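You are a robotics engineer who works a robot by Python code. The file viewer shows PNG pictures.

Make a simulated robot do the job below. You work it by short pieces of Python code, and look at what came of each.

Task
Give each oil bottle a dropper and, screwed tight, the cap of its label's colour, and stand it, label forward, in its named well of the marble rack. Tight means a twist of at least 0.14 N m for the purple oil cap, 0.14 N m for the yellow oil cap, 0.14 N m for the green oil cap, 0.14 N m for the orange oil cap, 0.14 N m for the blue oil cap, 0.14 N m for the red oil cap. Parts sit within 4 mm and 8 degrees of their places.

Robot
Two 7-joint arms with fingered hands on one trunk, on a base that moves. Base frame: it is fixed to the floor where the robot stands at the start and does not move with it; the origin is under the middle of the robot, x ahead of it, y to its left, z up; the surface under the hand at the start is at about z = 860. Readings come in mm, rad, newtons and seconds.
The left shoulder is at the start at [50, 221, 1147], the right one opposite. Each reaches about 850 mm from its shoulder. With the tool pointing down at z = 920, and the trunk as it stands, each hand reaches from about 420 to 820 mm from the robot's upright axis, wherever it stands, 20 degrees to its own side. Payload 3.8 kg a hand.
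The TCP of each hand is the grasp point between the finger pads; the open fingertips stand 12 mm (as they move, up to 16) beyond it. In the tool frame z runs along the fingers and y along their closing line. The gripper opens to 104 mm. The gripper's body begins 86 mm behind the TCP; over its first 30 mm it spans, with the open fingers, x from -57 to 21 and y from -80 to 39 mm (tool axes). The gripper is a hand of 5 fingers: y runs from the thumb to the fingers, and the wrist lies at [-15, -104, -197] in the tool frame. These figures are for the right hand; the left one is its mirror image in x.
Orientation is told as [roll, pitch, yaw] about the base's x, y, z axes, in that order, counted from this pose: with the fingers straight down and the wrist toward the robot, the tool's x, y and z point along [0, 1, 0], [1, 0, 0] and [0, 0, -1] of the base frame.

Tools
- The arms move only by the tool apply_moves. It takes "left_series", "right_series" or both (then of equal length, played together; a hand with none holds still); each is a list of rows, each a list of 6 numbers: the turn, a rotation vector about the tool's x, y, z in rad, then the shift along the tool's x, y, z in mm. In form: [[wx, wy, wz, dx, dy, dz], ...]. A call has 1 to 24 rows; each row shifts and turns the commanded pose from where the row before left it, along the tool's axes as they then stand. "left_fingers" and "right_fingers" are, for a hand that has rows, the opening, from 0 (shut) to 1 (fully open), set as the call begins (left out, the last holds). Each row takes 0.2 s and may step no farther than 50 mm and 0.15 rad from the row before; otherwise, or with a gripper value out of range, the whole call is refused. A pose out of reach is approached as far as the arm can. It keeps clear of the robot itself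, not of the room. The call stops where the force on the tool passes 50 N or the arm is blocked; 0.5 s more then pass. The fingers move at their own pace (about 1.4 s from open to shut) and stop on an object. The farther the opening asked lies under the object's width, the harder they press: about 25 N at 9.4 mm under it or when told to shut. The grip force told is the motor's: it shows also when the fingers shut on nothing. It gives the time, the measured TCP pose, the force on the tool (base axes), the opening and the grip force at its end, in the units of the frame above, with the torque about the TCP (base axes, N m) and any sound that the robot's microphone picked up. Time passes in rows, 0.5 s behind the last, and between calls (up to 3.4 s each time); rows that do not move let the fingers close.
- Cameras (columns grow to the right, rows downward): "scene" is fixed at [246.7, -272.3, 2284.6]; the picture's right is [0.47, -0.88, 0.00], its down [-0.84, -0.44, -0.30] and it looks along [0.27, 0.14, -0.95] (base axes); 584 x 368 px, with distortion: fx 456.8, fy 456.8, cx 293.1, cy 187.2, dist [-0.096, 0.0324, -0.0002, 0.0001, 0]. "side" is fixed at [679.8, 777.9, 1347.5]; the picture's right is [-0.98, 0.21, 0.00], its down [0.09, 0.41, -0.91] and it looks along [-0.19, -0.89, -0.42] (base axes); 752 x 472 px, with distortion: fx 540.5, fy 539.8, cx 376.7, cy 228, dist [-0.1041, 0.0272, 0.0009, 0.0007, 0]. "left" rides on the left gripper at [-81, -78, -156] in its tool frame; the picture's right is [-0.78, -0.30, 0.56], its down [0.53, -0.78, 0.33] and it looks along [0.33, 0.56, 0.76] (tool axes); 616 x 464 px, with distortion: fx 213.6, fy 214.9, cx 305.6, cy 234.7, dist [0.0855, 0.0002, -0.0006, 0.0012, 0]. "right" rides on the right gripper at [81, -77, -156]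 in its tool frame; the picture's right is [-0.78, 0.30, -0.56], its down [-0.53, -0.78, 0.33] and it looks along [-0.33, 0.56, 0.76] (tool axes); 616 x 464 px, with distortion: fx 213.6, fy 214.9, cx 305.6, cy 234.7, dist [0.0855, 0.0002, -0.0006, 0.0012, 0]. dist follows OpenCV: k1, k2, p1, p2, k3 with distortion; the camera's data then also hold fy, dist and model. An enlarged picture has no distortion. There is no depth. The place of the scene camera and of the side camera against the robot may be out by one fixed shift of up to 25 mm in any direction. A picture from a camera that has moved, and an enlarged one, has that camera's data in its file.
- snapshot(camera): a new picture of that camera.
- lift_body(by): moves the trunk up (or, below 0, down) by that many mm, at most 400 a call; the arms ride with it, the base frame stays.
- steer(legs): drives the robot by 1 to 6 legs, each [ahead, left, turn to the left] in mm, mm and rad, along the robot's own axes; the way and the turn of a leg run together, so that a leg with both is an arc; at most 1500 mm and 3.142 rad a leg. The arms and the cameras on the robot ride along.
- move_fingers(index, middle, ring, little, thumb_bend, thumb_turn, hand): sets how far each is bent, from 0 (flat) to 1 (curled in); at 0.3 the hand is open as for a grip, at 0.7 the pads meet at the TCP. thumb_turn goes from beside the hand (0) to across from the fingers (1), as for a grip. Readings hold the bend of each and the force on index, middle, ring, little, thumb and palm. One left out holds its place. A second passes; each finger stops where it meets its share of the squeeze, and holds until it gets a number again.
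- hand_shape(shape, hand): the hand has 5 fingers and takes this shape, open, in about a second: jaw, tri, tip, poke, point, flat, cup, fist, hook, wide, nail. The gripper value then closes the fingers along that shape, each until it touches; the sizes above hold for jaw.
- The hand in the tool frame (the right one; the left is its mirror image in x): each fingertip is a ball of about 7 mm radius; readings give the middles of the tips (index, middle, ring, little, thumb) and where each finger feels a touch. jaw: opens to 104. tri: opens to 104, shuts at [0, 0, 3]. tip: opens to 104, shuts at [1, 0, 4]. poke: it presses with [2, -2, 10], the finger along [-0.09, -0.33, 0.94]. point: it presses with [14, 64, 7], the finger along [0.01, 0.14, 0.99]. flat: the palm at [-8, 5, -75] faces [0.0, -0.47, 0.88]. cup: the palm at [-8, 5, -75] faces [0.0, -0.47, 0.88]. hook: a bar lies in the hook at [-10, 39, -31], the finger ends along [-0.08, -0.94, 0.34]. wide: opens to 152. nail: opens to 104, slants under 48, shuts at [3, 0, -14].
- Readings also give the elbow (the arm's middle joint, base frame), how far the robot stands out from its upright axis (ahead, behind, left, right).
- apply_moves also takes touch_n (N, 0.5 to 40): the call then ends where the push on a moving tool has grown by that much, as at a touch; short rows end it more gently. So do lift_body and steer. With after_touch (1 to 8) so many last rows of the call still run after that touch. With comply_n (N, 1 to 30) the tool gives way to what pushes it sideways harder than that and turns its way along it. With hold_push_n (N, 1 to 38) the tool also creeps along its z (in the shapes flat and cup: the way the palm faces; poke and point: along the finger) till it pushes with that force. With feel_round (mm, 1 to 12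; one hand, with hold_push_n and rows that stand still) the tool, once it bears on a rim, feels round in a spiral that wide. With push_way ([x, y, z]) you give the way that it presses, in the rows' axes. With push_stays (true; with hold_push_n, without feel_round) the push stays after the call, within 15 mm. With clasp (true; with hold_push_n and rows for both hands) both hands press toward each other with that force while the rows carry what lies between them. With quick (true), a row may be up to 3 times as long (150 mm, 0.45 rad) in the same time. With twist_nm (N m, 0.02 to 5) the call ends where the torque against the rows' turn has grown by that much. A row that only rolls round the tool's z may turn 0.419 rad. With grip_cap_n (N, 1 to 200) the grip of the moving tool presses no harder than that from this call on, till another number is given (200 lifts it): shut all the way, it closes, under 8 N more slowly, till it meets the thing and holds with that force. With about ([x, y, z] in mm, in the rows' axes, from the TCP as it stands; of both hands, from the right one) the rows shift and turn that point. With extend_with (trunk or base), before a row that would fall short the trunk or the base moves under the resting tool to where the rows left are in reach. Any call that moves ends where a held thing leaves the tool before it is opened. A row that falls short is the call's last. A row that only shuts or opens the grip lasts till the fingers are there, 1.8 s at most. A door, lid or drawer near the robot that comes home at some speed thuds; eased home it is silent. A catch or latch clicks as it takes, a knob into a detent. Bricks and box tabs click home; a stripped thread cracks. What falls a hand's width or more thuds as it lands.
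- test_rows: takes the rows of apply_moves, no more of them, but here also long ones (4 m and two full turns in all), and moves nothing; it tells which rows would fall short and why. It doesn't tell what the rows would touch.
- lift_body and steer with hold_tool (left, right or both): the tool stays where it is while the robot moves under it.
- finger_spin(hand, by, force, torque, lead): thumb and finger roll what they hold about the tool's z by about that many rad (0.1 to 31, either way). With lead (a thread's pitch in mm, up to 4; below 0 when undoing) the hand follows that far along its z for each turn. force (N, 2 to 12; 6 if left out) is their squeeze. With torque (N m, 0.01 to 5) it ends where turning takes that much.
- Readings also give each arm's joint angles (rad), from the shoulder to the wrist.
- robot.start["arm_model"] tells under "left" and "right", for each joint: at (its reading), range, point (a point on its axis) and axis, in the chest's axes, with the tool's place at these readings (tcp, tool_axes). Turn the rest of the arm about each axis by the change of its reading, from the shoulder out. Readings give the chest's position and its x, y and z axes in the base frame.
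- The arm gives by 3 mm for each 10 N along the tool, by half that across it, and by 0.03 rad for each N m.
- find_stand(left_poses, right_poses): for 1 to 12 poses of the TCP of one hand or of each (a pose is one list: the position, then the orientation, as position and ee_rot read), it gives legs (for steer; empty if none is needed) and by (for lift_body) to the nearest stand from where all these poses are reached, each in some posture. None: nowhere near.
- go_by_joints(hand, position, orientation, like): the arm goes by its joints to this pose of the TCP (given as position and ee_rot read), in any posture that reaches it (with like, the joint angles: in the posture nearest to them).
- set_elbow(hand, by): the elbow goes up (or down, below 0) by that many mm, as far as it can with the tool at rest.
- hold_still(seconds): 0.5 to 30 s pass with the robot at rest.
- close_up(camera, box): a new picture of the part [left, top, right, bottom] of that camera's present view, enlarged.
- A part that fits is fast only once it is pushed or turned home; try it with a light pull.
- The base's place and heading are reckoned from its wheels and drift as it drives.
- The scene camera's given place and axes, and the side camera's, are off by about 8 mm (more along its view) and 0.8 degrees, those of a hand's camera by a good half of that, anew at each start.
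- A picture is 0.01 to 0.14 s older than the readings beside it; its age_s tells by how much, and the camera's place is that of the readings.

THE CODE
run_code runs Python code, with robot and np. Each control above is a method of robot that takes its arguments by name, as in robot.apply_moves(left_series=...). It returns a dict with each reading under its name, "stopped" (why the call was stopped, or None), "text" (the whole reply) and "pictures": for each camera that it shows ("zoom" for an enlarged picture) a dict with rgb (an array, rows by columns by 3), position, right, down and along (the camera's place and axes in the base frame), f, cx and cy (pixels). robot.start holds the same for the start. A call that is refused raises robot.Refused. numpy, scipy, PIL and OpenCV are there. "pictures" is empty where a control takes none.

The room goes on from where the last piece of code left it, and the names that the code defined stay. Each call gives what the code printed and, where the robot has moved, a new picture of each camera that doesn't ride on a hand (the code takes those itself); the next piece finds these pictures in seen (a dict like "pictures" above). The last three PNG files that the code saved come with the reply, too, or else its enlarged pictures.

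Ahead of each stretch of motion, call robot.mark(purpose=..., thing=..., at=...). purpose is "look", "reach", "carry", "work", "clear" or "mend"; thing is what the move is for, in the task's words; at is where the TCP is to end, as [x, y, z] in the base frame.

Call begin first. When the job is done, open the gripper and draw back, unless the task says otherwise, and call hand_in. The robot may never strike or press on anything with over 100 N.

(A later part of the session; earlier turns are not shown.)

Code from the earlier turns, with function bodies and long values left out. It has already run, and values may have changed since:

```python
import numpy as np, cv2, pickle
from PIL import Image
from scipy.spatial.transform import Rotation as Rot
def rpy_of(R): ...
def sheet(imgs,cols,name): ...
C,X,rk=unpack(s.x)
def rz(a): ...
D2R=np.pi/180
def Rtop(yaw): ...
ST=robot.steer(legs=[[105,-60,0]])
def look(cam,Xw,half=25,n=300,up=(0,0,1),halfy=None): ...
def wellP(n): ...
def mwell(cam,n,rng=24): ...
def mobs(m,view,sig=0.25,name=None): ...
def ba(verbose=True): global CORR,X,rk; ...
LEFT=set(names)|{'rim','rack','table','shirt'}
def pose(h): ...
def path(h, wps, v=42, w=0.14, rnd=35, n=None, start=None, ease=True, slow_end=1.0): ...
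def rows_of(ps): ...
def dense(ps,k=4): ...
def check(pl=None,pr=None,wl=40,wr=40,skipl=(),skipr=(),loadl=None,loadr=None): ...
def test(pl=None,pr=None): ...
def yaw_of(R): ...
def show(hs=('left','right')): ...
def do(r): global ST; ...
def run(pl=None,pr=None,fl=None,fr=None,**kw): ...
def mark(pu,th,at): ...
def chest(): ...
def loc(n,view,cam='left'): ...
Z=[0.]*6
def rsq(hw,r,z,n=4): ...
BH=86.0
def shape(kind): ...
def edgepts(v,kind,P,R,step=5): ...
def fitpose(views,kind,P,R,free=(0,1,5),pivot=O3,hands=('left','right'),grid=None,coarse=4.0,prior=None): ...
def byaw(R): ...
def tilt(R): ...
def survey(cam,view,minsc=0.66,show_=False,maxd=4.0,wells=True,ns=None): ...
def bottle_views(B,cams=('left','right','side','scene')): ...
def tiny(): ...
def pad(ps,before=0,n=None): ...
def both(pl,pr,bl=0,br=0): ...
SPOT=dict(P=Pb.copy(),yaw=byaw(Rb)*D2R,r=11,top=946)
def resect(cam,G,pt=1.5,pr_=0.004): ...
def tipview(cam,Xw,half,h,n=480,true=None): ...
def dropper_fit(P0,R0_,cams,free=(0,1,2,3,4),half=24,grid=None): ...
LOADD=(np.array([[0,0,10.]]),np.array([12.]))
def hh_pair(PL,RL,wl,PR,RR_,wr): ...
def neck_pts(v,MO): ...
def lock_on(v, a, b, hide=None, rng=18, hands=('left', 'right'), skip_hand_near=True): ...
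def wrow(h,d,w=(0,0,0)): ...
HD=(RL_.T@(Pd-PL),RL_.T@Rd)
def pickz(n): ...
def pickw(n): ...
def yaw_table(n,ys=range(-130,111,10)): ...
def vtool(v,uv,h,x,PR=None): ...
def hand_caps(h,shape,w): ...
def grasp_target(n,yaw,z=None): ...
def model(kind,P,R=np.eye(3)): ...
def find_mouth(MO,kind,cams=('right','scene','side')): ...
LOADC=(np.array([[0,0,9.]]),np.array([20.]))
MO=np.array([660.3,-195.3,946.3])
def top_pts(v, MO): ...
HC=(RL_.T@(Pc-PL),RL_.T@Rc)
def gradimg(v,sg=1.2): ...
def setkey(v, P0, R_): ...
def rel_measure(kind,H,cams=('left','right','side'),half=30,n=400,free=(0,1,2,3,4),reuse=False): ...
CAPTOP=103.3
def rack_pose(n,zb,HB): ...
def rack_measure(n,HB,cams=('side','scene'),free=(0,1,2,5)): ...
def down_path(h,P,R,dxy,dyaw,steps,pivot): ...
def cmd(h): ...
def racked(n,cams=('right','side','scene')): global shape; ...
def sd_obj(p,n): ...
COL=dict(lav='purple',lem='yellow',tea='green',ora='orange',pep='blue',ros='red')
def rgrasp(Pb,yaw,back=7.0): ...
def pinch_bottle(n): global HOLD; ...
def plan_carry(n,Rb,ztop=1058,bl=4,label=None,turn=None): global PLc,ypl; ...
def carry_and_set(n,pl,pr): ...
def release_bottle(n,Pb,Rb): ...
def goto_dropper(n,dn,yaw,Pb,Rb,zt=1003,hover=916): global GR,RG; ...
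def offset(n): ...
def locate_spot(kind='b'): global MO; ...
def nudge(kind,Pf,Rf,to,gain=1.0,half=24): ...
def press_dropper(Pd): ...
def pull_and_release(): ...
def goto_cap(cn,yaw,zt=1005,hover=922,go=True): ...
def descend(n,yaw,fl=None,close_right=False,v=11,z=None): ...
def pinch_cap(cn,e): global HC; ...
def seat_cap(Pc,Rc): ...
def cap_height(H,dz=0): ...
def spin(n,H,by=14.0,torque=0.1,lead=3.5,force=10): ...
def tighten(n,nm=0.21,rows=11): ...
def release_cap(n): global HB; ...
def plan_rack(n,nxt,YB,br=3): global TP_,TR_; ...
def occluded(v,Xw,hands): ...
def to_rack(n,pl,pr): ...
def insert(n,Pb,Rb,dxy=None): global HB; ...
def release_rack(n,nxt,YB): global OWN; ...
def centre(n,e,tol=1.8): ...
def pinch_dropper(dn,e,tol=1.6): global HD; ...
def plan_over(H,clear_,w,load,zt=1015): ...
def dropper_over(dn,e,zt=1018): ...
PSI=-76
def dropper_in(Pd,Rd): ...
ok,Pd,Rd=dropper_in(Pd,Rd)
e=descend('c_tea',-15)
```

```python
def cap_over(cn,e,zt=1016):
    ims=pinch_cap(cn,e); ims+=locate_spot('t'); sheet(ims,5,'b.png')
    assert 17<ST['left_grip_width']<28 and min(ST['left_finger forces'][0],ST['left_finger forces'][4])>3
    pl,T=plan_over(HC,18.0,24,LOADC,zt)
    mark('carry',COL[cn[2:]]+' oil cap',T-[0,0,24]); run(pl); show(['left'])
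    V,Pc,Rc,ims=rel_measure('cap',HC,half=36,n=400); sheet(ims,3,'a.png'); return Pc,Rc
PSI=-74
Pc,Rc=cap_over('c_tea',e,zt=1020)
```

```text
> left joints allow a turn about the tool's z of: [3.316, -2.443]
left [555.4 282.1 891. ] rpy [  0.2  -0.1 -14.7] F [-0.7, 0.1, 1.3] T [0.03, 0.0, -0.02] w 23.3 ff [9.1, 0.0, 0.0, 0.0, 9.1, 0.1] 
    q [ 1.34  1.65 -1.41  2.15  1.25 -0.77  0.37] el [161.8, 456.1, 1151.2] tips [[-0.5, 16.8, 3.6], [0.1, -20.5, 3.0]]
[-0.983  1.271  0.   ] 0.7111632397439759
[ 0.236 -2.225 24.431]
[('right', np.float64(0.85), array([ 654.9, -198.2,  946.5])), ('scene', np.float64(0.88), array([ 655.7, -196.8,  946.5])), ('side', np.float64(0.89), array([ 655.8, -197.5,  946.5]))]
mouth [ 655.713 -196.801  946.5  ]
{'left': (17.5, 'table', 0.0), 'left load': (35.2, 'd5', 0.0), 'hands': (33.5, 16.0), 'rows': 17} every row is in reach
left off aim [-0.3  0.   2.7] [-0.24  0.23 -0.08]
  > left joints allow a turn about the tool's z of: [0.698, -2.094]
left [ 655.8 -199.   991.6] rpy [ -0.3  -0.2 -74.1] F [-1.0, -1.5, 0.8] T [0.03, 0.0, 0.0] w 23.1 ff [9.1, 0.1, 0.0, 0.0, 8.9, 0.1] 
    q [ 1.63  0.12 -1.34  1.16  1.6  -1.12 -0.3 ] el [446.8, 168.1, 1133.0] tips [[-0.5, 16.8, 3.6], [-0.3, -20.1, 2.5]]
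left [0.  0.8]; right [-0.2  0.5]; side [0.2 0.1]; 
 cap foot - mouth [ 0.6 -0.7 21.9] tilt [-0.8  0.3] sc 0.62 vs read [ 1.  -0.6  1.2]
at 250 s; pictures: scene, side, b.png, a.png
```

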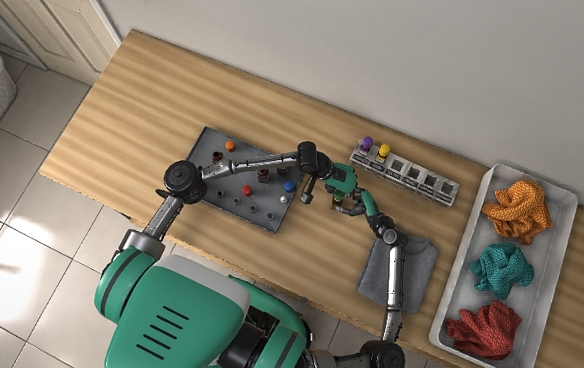

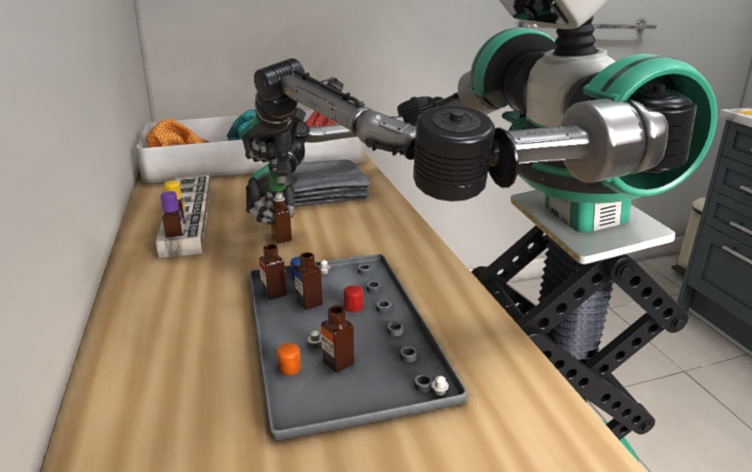

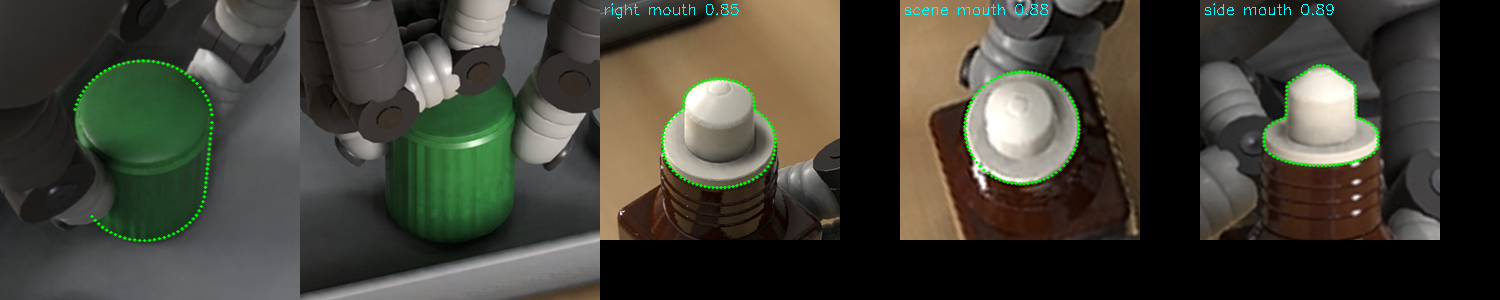

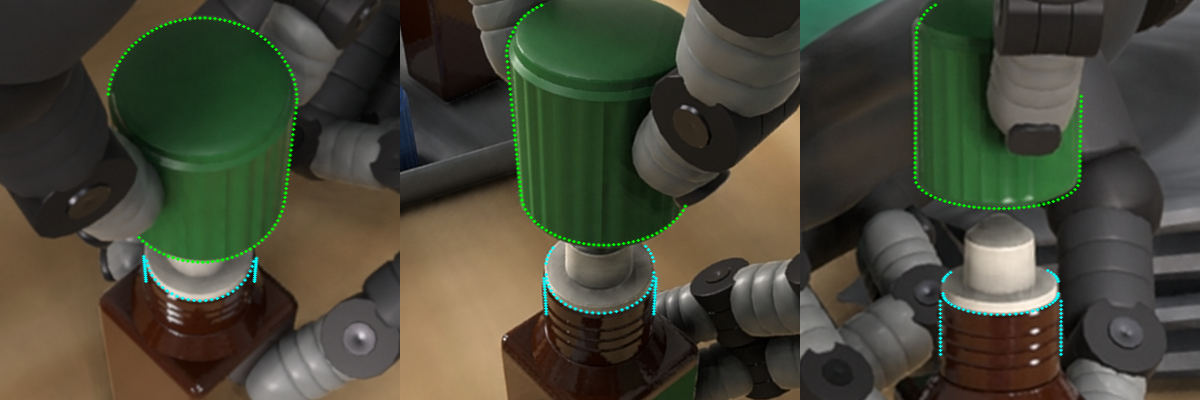

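```python
def seat_cap(Pc,Rc):
    PL,RL_=pose('left'); e=Pc-MO; H=(RL_.T@(Pc-PL),RL_.T@Rc); c=cmd('left')[0]-PL; d=-e[:2]*0.9-0.3*c[:2]; print('cmd - read',c.round(1),d.round(1))
    k=int(max(0,e[2]-4)//4.5); rows=[wrow('left',[d[0],d[1],-2.5])]+[wrow('left',[0,0,-4.5])]*k
    rest=e[2]+12-2.5-4.5*k; rows+=[wrow('left',[0,0,-2.5])]*int(np.ceil(rest/2.5))
    run(rows,touch_n=3); show(['left']); d=pose('left')[0]-PL; print('moved',d,'foot over mouth',e[2]+d[2])
    return H
H=seat_cap(Pc,Rc); P1=cap_height(H)
```

```text
cmd - read [0.3 0.4 0.2] [-0.7  0.5]
STOPPED: stopped in row 9 (left hand): the force on the tool changed by as much as was asked; the commanded pose now lies on the row's line, as far along as the tool got
  > left joints allow a turn about the tool's z of: [0.698, -2.094]
  > stopped in row 9 (left hand): the force on the tool changed by as much as was asked; the commanded pose now lies on the row's line, as far along as the tool got
left [ 656.9 -198.9  969.8] rpy [ -0.2  -0.2 -74. ] F [0.2, 1.0, 0.8] T [0.03, 0.0, 0.01] w 22.9 ff [9.3, 0.0, 0.0, 0.1, 9.8, 0.0] 
    q [ 1.62  0.13 -1.37  1.17  1.6  -1.08 -0.3 ] el [450.9, 168.8, 1127.6] tips [[0.2, 18.1, 4.3], [-0.3, -20.1, 2.5]]
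moved [  1.1   0.1 -21.8] foot over mouth 0.07006851652954538
cap foot - mouth [ 0.3 -2.1  0.5] [0.8 2. ] 0.66
at 253 s; pictures: scene, side, a.png
```

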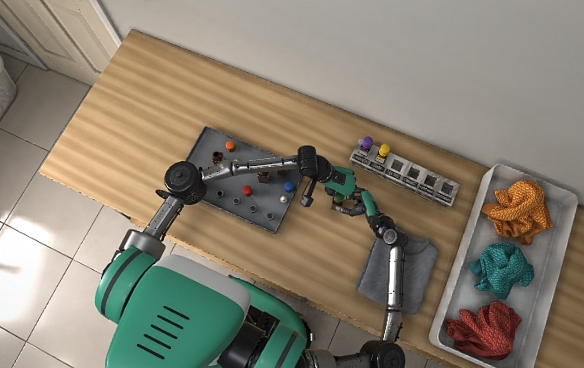

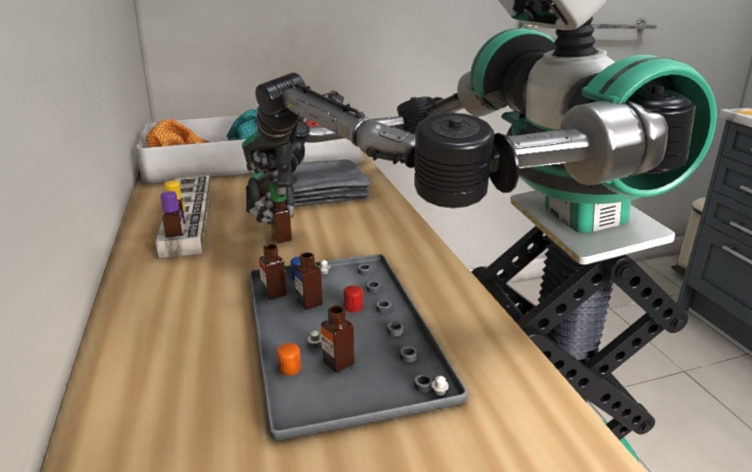

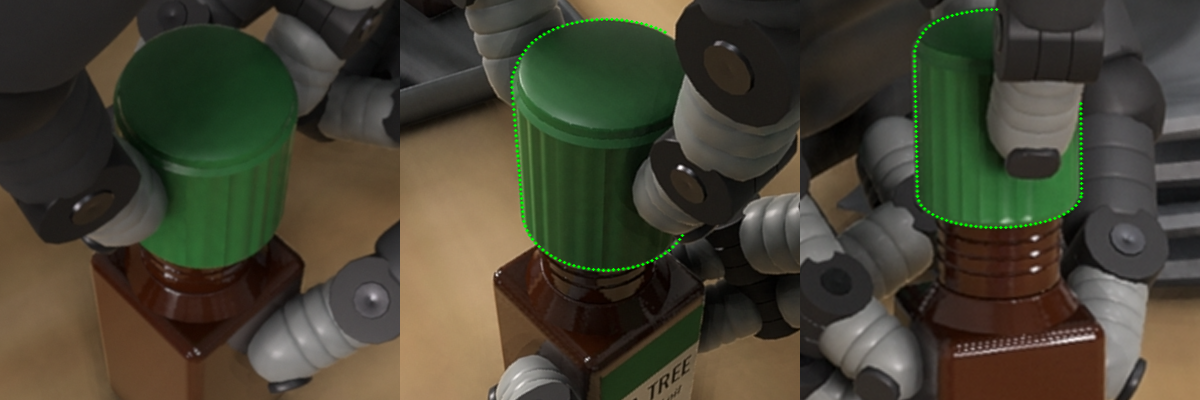

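```python
PL,RL_=pose('left'); print(cmd('left')[0]-PL)
run([wrow('left',[-0.3,1.9,0.3]),Z]+[wrow('left',[0,0,-2.0])]*6,touch_n=3); show(['left']); print(pose('left')[0]-PL); P1=cap_height(H)
```

```text
[-1.309  0.736 -0.459]
STOPPED: stopped in row 8 (left hand): the force on the tool changed by as much as was asked; the commanded pose now lies on the row's line, as far along as the tool got
  > left joints allow a turn about the tool's z of: [0.698, -2.094]
  > stopped in row 8 (left hand): the force on the tool changed by as much as was asked; the commanded pose now lies on the row's line, as far along as the tool got
left [ 654.9 -197.5  964.8] rpy [ -0.2  -0.3 -74. ] F [-0.6, -0.7, 2.3] T [0.0, -0.02, 0.02] w 22.9 ff [9.8, 0.0, 0.1, 0.0, 9.4, 0.0] 
    q [ 1.6   0.14 -1.37  1.18  1.59 -1.07 -0.3 ] el [447.3, 173.0, 1124.9] tips [[0.2, 18.1, 4.3], [-0.3, -20.1, 2.5]]
[-2.   1.4 -5. ]
cap foot - mouth [ 0.7 -0.3 -5.2] [0.6 3.2] 0.56
at 255 s; pictures: scene, side, a.png
```

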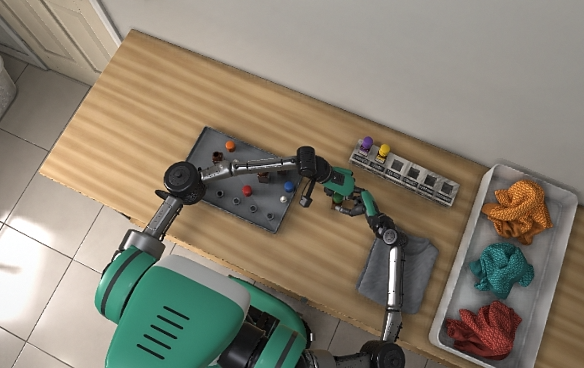

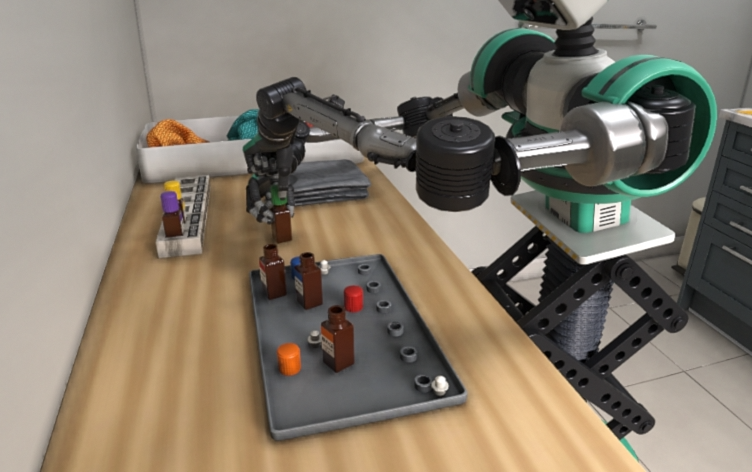

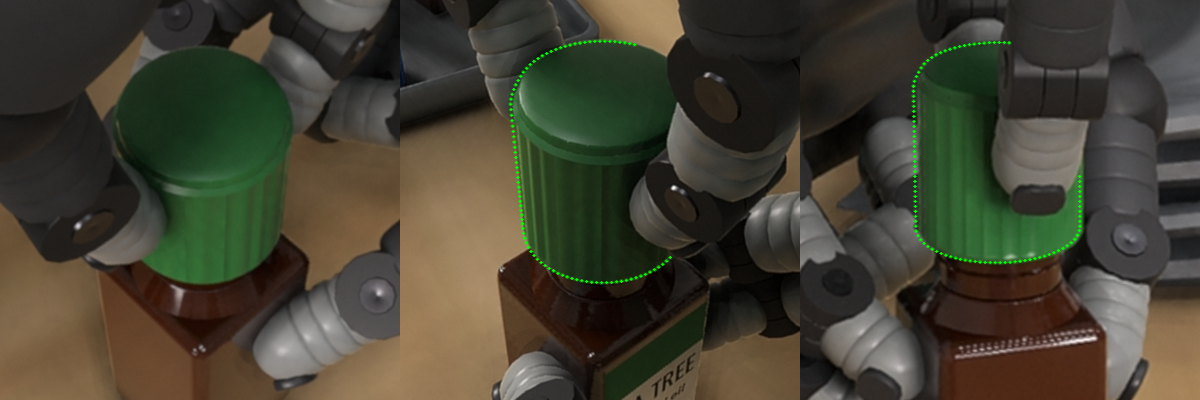

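```python
P1=spin('tea',H,lead=3.8)
```

```text
STOPPED: the twist at the wrist rose to the torque asked for
  > fingers rolled: 11.135
  > strokes: 16
  > stopped: the twist at the wrist rose to the torque asked for
left [ 655.1 -197.9  957.5] rpy [ -0.2  -0.2 -74. ] F [0.6, 0.1, 0.9] T [0.03, 0.01, -0.01] w 26.7 ff [0.0, 0.0, 0.0, 0.0, 0.0, 0.0] 
    q [ 1.59  0.14 -1.38  1.19  1.58 -1.06 -0.3 ] el [446.3, 174.3, 1119.6] tips [[-8.7, 19.9, 4.5], [8.9, -21.9, 2.9]]
right [ 660.4 -203.1  912.4] rpy [56.2  0.1 15.5] F [0.1, 0.1, 0.3] T [0.01, -0.04, -0.01] w 22.3 ff [8.2, 12.1, 0.0, 0.1, 20.2, 0.0] 
    q [ 0.8   0.91 -0.72  1.55  1.95 -0.85  0.14] el [290.5, -498.3, 1011.5] tips [[8.5, 18.3, 4.3], [-7.9, 18.1, 4.8], [-0.2, -22.9, 3.3]]
[ 0.2 -0.4 -7.3] 32.10000000000002
cap foot - mouth [  0.8  -1.  -12.6] [2.  4.6] 0.51
at 287 s; pictures: scene, side, a.png
```

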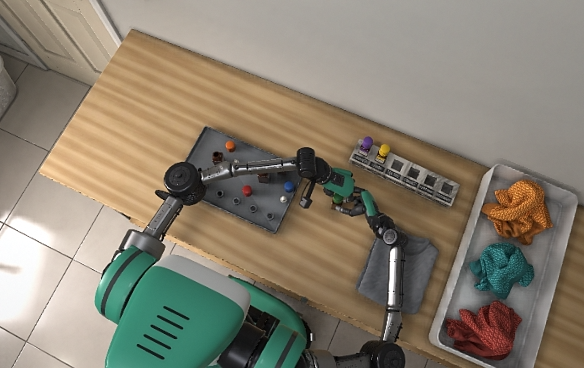

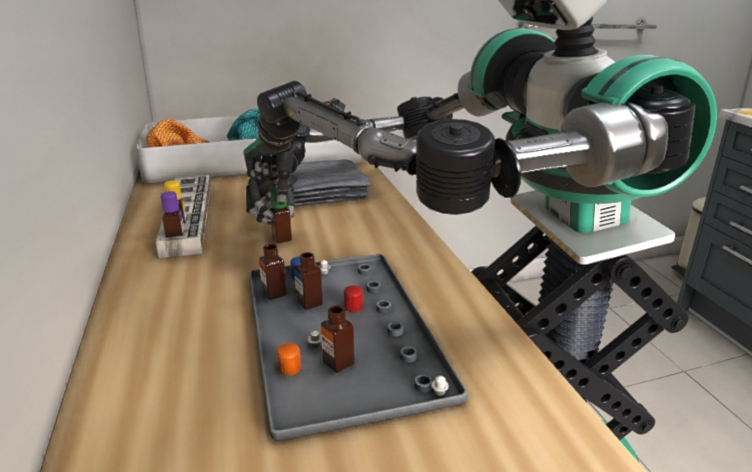

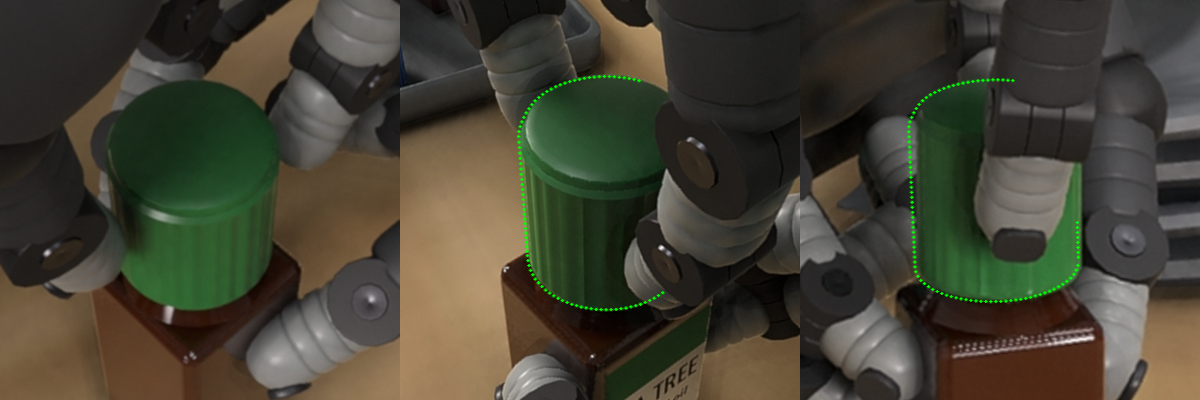

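```python
tighten('tea',nm=0.22)
```

```text
before [0.06, 0.03, -0.02] [-0.01, 0.0, -0.01] [21.8, 0.0, 0.0, 0.0, 22.6, 0.0] [-1.4, 18.1, 3.4] [0.1, -17.5, 2.9]
  > left joints allow a turn about the tool's z of: [0.175, -2.618]
left [ 653.  -197.6  960. ] rpy [  -0.1   -0.4 -102.6] F [-5.7, 2.7, 2.7] T [0.08, 0.0, 0.03] w 15.3 ff [18.3, 0.1, 0.1, 0.0, 18.9, 0.0] 
    q [ 1.59 -0.05 -1.28  0.79  1.83 -1.33 -1.02] el [443.1, 118.3, 1122.7] tips [[-2.2, 10.6, 2.1], [1.4, -14.1, 2.3]]
right [ 661.3 -204.9  913.4] rpy [56.2  0.4 15.2] F [6.0, -3.6, 0.9] T [-0.04, 0.3, -0.06] w 23.7 ff [12.9, 12.8, 0.0, 0.0, 21.7, 0.0] 
    q [ 0.81  0.91 -0.72  1.54  1.95 -0.85  0.14] el [292.9, -497.1, 1010.1] tips [[8.0, 21.0, 4.4], [-7.8, 18.8, 3.7], [2.2, -20.7, 3.8]]
turned -28.590593977028078 asked 0.225
at 294 s; pictures: scene, side, a.png
```

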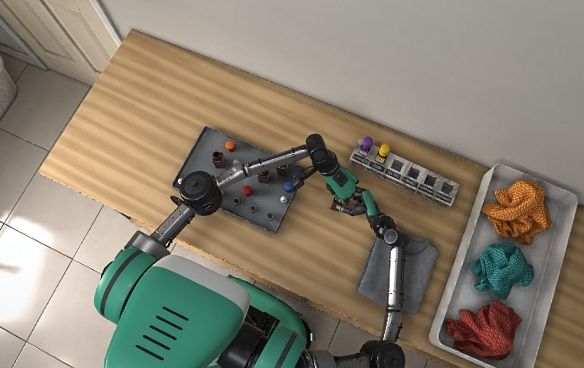

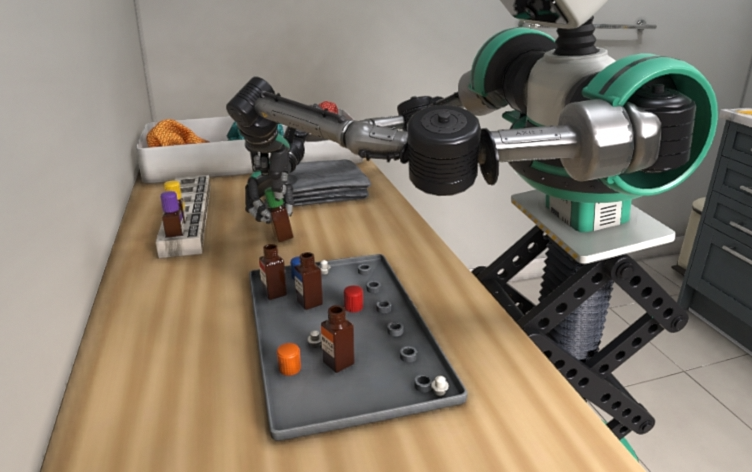

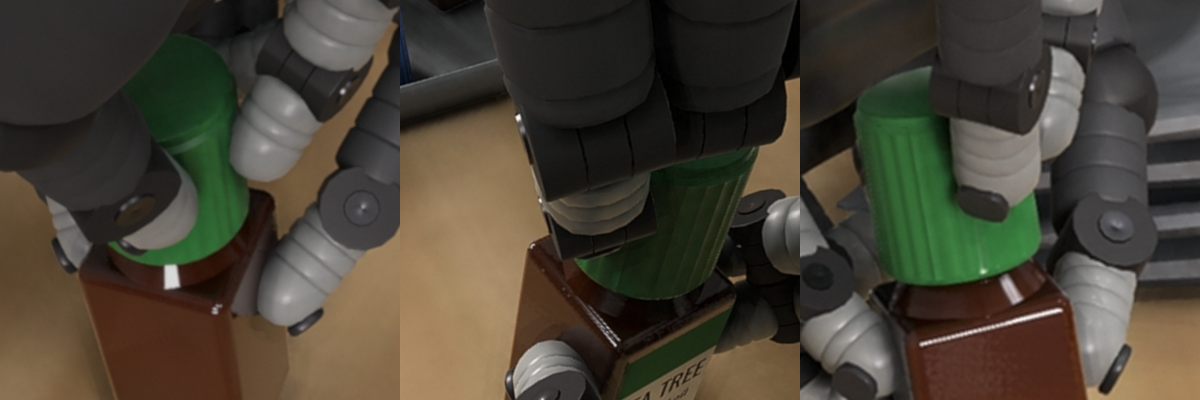

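```python
mark('mend','green oil cap',pose('left')[0])
run([Z],fl=0.40); show()
def fit_spot(kind='capped',tl=range(-8,9,2)):
    PR,RR_=pose('right'); B0=np.r_[MO[:2],860.8]
    V=bottle_views(B0,('left','right','side'))
    Pb,Rb,sc,ims=fitpose(V,kind,B0,rz((yaw_of(RR_)-90)*D2R),free=(0,1,2,3,4,5),pivot=np.array([0,0,50.]),grid=[[-2,0,2],[-2,0,2],[0],tl,tl,range(-4,5,4)],coarse=5)
    Pb,Rb,sc,ims=fitpose(V,kind,Pb,Rb,free=(0,1,2,3,4,5),pivot=np.array([0,0,50.]),coarse=3)
    print(Pb,byaw(Rb),tilt(Rb),sc); sheet(ims,3,'a.png'); return Pb,Rb
Pb,Rb=fit_spot()
```

```text
> left joints allow a turn about the tool's z of: [0.175, -2.618]
left [ 653.2 -197.4  959.8] rpy [   0.    -0.5 -102.4] F [0.6, 0.1, -0.1] T [0.01, -0.01, -0.01] w 42.8 ff [0.0, 0.0, 0.0, 0.1, 0.0, 0.1] 
    q [ 1.59 -0.05 -1.28  0.79  1.82 -1.33 -1.02] el [444.0, 118.2, 1122.3] tips [[0.7, 28.9, 3.8], [-0.4, -29.0, 3.4]]
right [ 661.1 -203.6  914. ] rpy [56.1  0.  15.5] F [1.2, 0.6, 3.4] T [0.04, 0.02, 0.06] w 23.7 ff [9.0, 11.9, 0.1, 0.0, 19.4, 0.1] 
    q [ 0.81  0.91 -0.72  1.54  1.96 -0.85  0.14] el [297.2, -499.1, 1012.2] tips [[9.4, 18.6, 4.5], [-9.3, 20.3, 3.9], [-3.8, -22.8, 3.7]]
[ 655.697 -187.679  864.449] -65.85683418723463 [  2.4 -10.4] 0.5591101853614321
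at 295 s; pictures: scene, side, a.png
```

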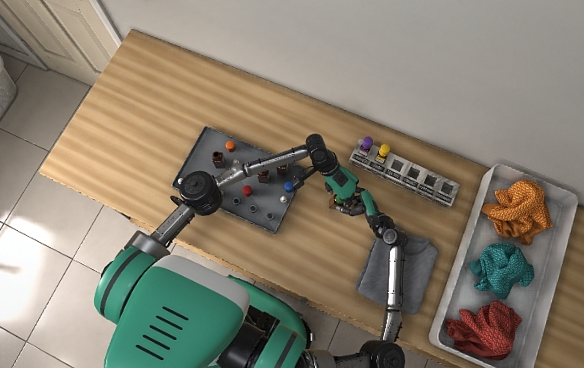

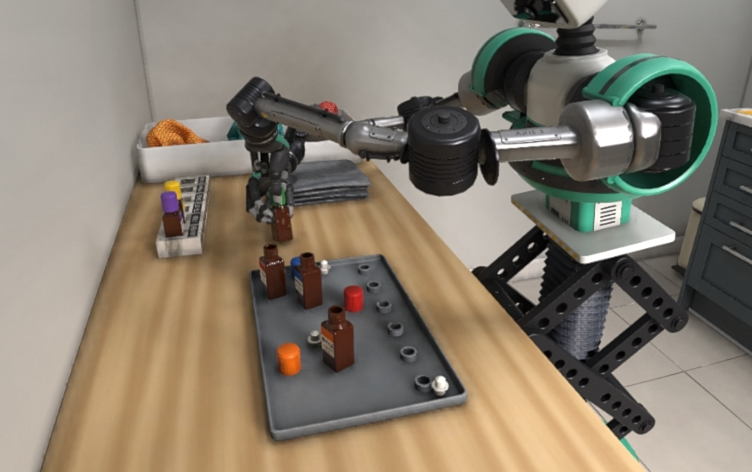

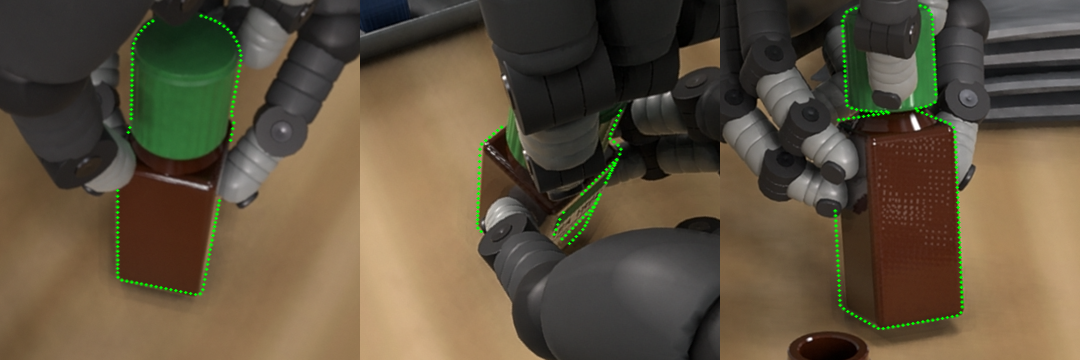

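```python
PL,RL_=cmd('left'); PR,RR_=cmd('right'); PRm=pose('right')[0]
zb=Rb[:,2]; ax=np.cross(zb,[0,0,1]); ang=np.arcsin(np.linalg.norm(ax)); Q=Rot.from_rotvec(ax/np.linalg.norm(ax)*ang).as_matrix()
foot=rsq(15,1.2,0)@Rb.T+Pb; piv=foot[foot[:,2].argmin()]; print(piv,np.degrees(ang))
Pn=piv+Q@(PRm-piv); Pn[2]+=860.6-piv[2]; Bn=piv+Q@(Pb-piv); Bn[2]=860.6; print(Pn,Bn,np.degrees(rpy_of(Q@RR_)),byaw(Q@Rb))
pl=path('left',[(PL+[0,2,24],RL_),(np.r_[Bn[:2],995],Rtop(-74))],v=14,w=0.12,rnd=10,start=(PL,RL_))
pr=path('right',[(Pn,Q@RR_)],v=6,w=0.05,start=(PR,RR_))
pl,pr=both(pl,pr,0,3); pl.append(pl[-1]); pr.append(pr[-1])
print(check(pl,pr,wl=43,wr=27,skipl=['spot'],skipr=['spot']),test(pl,pr).split('\n')[0]); tiny()
```

```text
[ 649.107 -206.693  861.212] 10.729684442935268
[ 658.925 -194.022  912.398] [ 655.63  -187.383  860.6  ] [45.375  0.508 15.479] -66.05019073540781
{'left': (85.7, 'table', 0.0), 'right': (28.5, 'table', 0.0), 'hands': (9.5, 0.0), 'rows': 11} every row is in reach
at 295 s; pictures: scene, side, t.png
```

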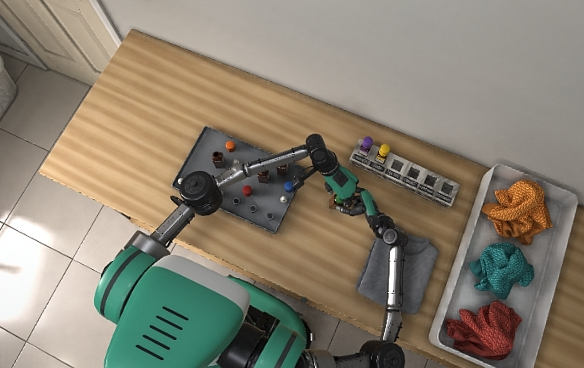

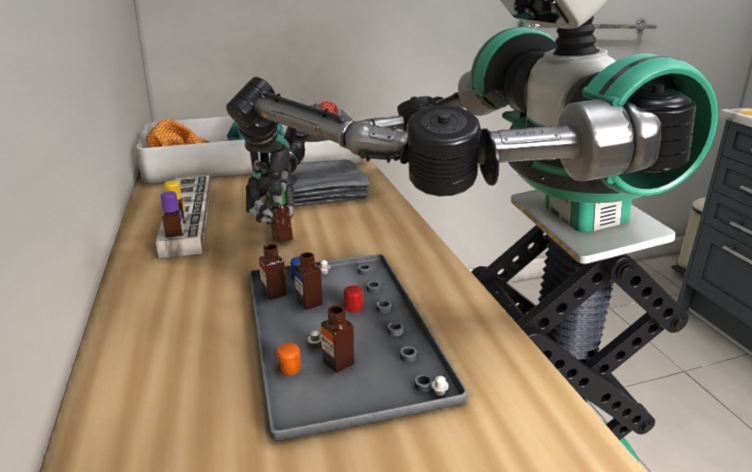

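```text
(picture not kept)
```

```python
mark('mend','tea tree oil bottle',Pn)
run(pl,pr); show(); MO=np.r_[Bn[:2],946.5]
PR,RR_=pose('right'); V=bottle_views(Bn,('left','right','side'))
Pb,Rb,sc,ims=fitpose(V,'capped',Bn,Q@Rb,free=(0,1,2,3,4,5),pivot=np.array([0,0,50.]),grid=[[-2,0,2],[-2,0,2],[0],[-2,0,2],[-2,0,2],[-2,0,2]]); print(Pb,byaw(Rb),tilt(Rb),sc); sheet(ims,3,'a.png')
```

```text
left off aim [ 0.3  0.3 -0.2] [ 0.23 -0.17 -0.03]
right off aim [-0.  -0.1  1.7] [-0.    0.24  0.05]
  > left joints allow a turn about the tool's z of: [0.698, -2.094]
  > right joints allow a turn about the tool's z of: [1.396, -1.571]
left [ 655.9 -187.1  994.8] rpy [  0.2   0.2 -74. ] F [-0.7, 0.3, -0.1] T [-0.01, 0.0, 0.0] w 42.4 ff [0.0, 0.0, 0.0, 0.0, 0.0, 0.1] 
    q [ 1.74  0.17 -1.48  1.2   1.75 -1.05 -0.3 ] el [445.6, 182.6, 1161.4] tips [[0.7, 28.9, 3.8], [-0.4, -29.0, 3.4]]
right [ 658.9 -194.1  914.1] rpy [45.4  0.7 15.5] F [0.6, 0.4, 1.2] T [0.0, 0.03, 0.02] w 23.8 ff [9.5, 10.8, 0.0, 0.1, 20.1, 0.1] 
    q [ 0.91  0.94 -0.82  1.65  1.72 -0.84  0.32] el [300.6, -502.1, 1027.9] tips [[9.4, 18.6, 4.5], [-8.9, 17.6, 4.0], [0.8, -23.5, 3.8]]
[ 654.092 -186.7    861.051] -70.87018665823105 [2.1 0.4] 0.5202255280136486
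at 298 s; pictures: scene, side, a.png
```

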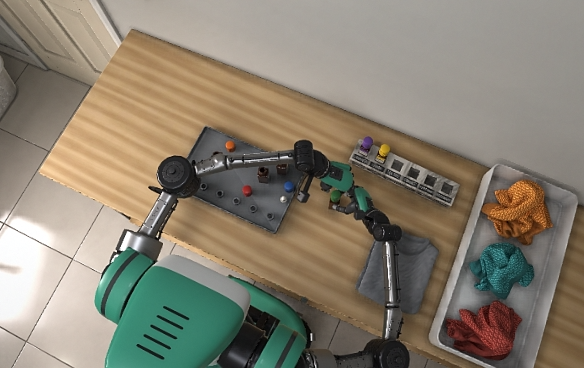

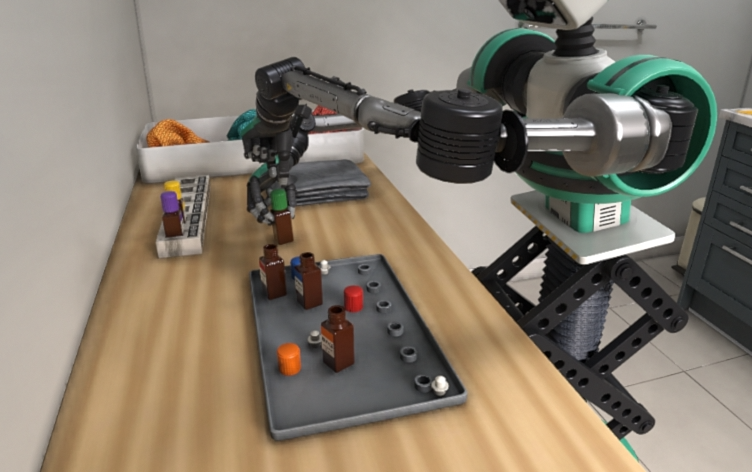

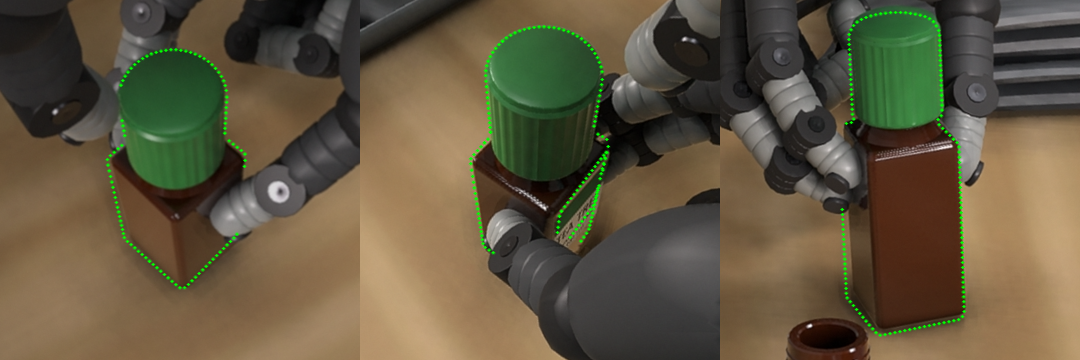

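```python
run(None,[Z],fr=0.46)
V=bottle_views(Pb,('left','right','side'))
Pb,Rb,sc,ims=fitpose(V,'capped',np.r_[Pb[:2],860.6],rz(byaw(Rb)*D2R),free=(0,1,5),pivot=np.array([0,0,50.]),grid=[[-2,-1,0,1,2],[-2,-1,0,1,2],range(-4,5)]); print(Pb,byaw(Rb),sc)
SPOT.update(P=Pb.copy(),yaw=byaw(Rb)*D2R,top=965,r=15); MO=np.r_[Pb[:2],946.5]
GR,RG=rgrasp(Pb,byaw(Rb),back=6.5); GR=GR+RG[:,1]*1.5
pr=path('right',[(GR,RG)],v=6,w=0.07,start=cmd('right')); pr.append(pr[-1]); c=check(None,pr,wl=43,wr=46); print(c); assert c['right'][0]>0
run(None,pr); run(None,[Z,Z],fr=0.0,grip_cap_n=22); show(['right'])
Pb,Rb=fit_spot(tl=[-1,0,1]); MO=Pb+Rb@[0,0,BH]; print(MO)
```

```text
[ 653.06  -188.277  860.6  ] -78.22812330423334 0.5413583041744907
{'right': (1.3, 'spot', 0.0), 'hands': (15.8, 0.0), 'rows': 7}
right off aim [-0.4 -0.2 -0.8] [ 0.09 -0.57 -0.08]
  > right joints allow a turn about the tool's z of: [2.618, -1.571]
right [ 655.5 -194.1  911.4] rpy [56.1 -0.5 11.7] F [0.7, 0.8, 1.1] T [0.03, -0.06, -0.01] w 26.0 ff [9.0, 10.1, 0.1, 0.0, 19.6, 0.0] 
    q [ 0.77  0.95 -0.73  1.64  1.89 -0.74  0.24] el [283.1, -505.5, 1012.6] tips [[7.7, 18.7, 3.9], [-8.3, 19.2, 4.3], [-0.1, -22.7, 2.5]]
[ 651.706 -189.14   861.198] -76.86361523912558 [1.  0.6] 0.5780546354858626
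[ 653.219 -188.227  947.18 ]
at 303 s; pictures: scene, side, a.png
```

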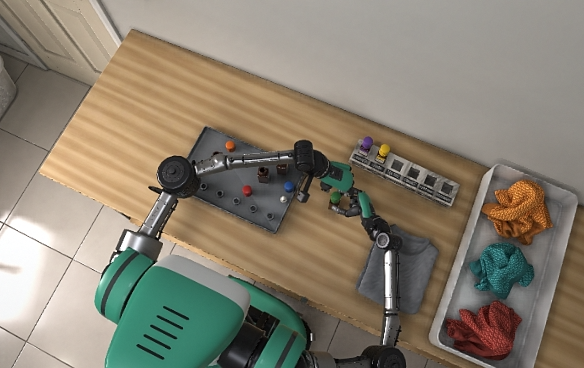

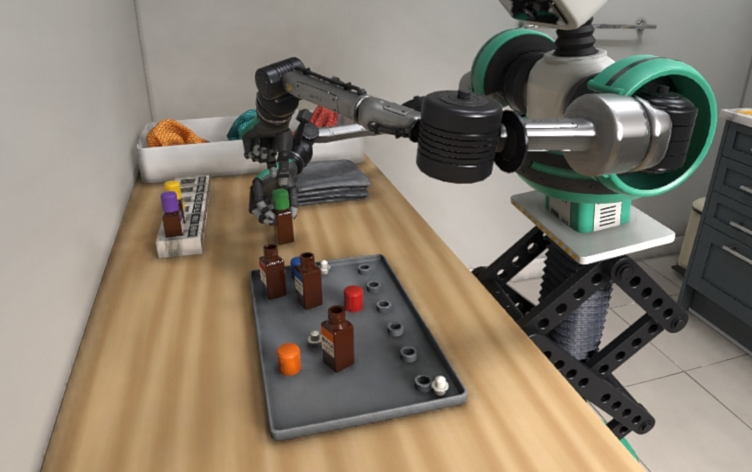

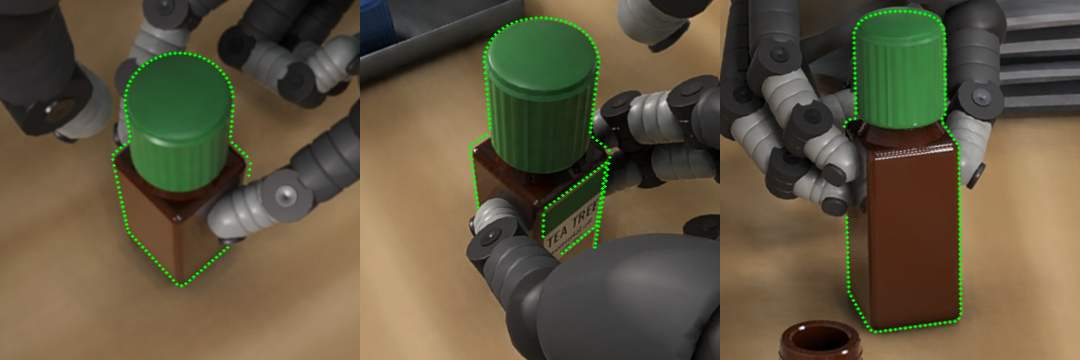

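```python
def cap_in_tool(Pb=None,Rb=None,name='a.png'):
    PL,RL_=pose('left'); PR,RR_=pose('right')
    if Pb is None: Pb,Rb=np.r_[MO[:2],860.8],rz((yaw_of(RR_)-90)*D2R)
    v=look('left',Pb+[0,0,62],50,480)
    P1,R1,sc,ims=fitpose([v],'capped',Pb,Rb,free=(0,1,5),pivot=np.array([0,0,90.]),grid=[range(-4,5,1),range(-4,5,1),range(-4,5,2)])
    C0=P1+[0,0,CAPTOP-31]; v2=look('left',C0+[0,0,15],28,480); setkey(v2,C0,np.eye(3))
    P2,R2,sc2,ims2=fitpose([v2],'cap',C0,np.eye(3),free=(0,1),pivot=np.array([0,0,22.]),grid=[[-2,-1,0,1,2]]*2,coarse=3)
    P3,R3,sc3,_=fitpose([v2],'cap',P2,np.eye(3),free=(0,1,2),pivot=np.array([0,0,22.]),coarse=2)
    o=[RL_.T@(p+[0,0,22]-PL) for p in (C0,P2,P3)]; print('cap in tool: bottle fit',o[0].round(1),'cap fit',o[1].round(1),'free depth',o[2].round(1))
    sheet(ims2+[tipview('side',C0+[0,0,18],28,'left',480),tipview('right',C0+[0,0,18],28,'left',480)],3,name); return o[1]
T=MO+[0,0,10]+Rtop(-74)@[0,1.2,0]
pl=path('left',[(T+[0,0,20],Rtop(-74)),(T,Rtop(-74))],v=12,start=cmd('left')); pl.append(pl[-1]); print(check(pl,wl=43,wr=27))
mark('mend','green oil cap',T); run(pl,fl=0.38); show(['left']); o=cap_in_tool(Pb,Rb)
```

```text
{'left': (3.8, 'spot', 4.0), 'hands': (12.6, 6.0), 'rows': 7}
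left off aim [ 0.1  1.1 -0.3] [ 0.23 -0.17 -0.03]
  > left joints allow a turn about the tool's z of: [0.698, -2.094]
left [ 653.7 -188.3  956.9] rpy [  0.2   0.2 -74. ] F [0.3, 0.7, 0.4] T [0.02, 0.05, -0.05] w 40.2 ff [0.0, 0.1, 0.1, 0.0, 0.1, 0.0] 
    q [ 1.68  0.18 -1.51  1.22  1.7  -1.   -0.3 ] el [446.7, 181.9, 1141.2] tips [[-1.0, 25.8, 3.8], [-0.5, -28.0, 2.5]]
cap in tool: bottle fit [-1.   0.5  1.4] cap fit [ 0.7 -0.   1.4] free depth [ 0.5 -0.2  1. ]
at 304 s; pictures: scene, side, a.png
```

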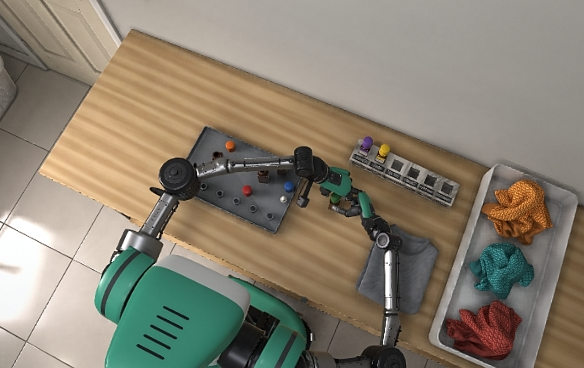

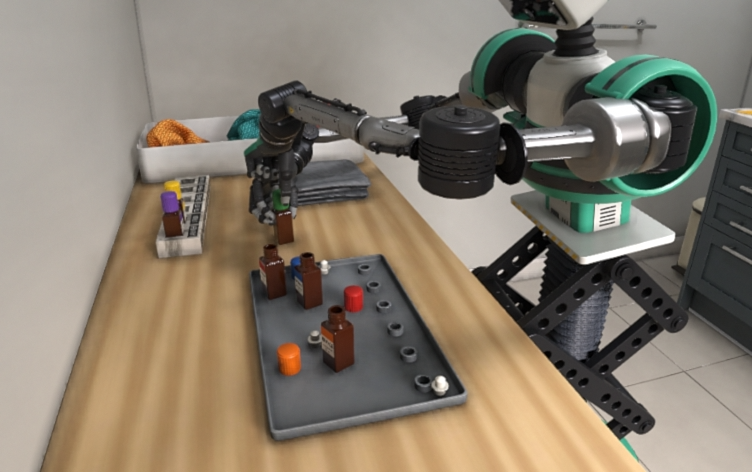

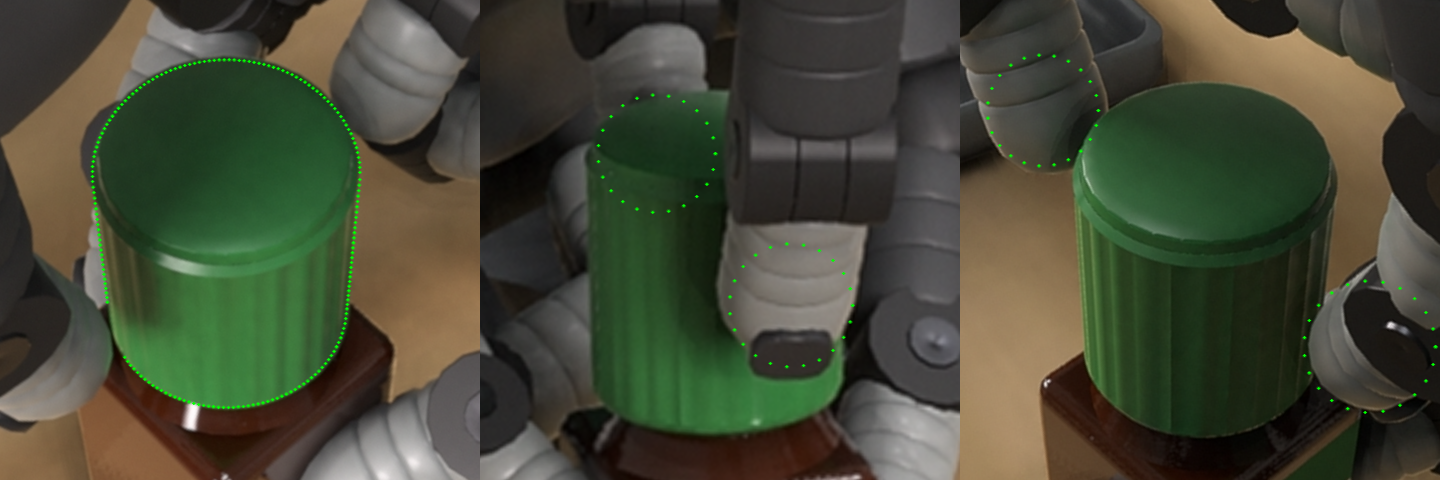

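```python
def twist(nm=0.21,rows=7,grip=True):
    if grip: run([Z],fl=0.0,grip_cap_n=25)
    T0=(ST['left_wrist_torque'][2]-ST['right_wrist_torque'][2])/2
    print('before',ST['left_force'],ST['left_wrist_torque'],ST['right_wrist_torque'],ST['left_grip_width'],ST['left_finger forces'],ST['left_fingertips'][0],ST['left_fingertips'][4])
    assert ST['left_grip_width']>17.5 and np.linalg.norm(ST['left_force'][:2])<4
    y0=yaw_of(pose('left')[1]); ask=max(0.06,nm-T0)
    run([[0,0,0.045,0,0,0]]*rows,twist_nm=ask); show(); print('turned',yaw_of(pose('left')[1])-y0,'asked',ask)
    sheet([look(c,MO+[0,0,0],36,400)['rgb'] for c in ('left','right','side')],3,'a.png')
mark('work','green oil cap',pose('left')[0]); twist(rows=7)
```

```text
before [0.3, 0.9, -0.6] [0.03, -0.01, 0.05] [0.03, 0.01, -0.07] 24.0 [22.5, 0.0, 0.0, 0.1, 22.6, 0.0] [-0.6, 18.6, 3.5] [-1.4, -18.2, 2.1]
  > left joints allow a turn about the tool's z of: [0.349, -2.443]
left [ 651.4 -188.6  957.4] rpy [ -0.2   0.  -91.7] F [-0.5, 0.9, 0.8] T [0.0, 0.0, 0.19] w 23.1 ff [20.6, 0.0, 0.0, 0.0, 23.9, 0.0] 
    q [ 1.63  0.08 -1.4   1.01  1.84 -1.17 -0.75] el [447.7, 155.4, 1132.5] tips [[-0.6, 18.6, 3.5], [-4.4, -17.7, 2.0]]
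right [ 655.8 -194.4  911.5] rpy [56.1 -0.4 11.5] F [1.4, -1.0, 1.0] T [-0.01, -0.05, -0.2] w 23.5 ff [11.4, 10.6, 0.1, 0.0, 21.3, 0.1] 
    q [ 0.77  0.95 -0.73  1.64  1.89 -0.74  0.25] el [281.1, -508.9, 1012.8] tips [[8.2, 18.1, 3.5], [-8.7, 18.6, 4.1], [0.2, -23.1, 3.7]]
turned -17.76169164905552 asked 0.15
at 308 s; pictures: scene, side, a.png
```

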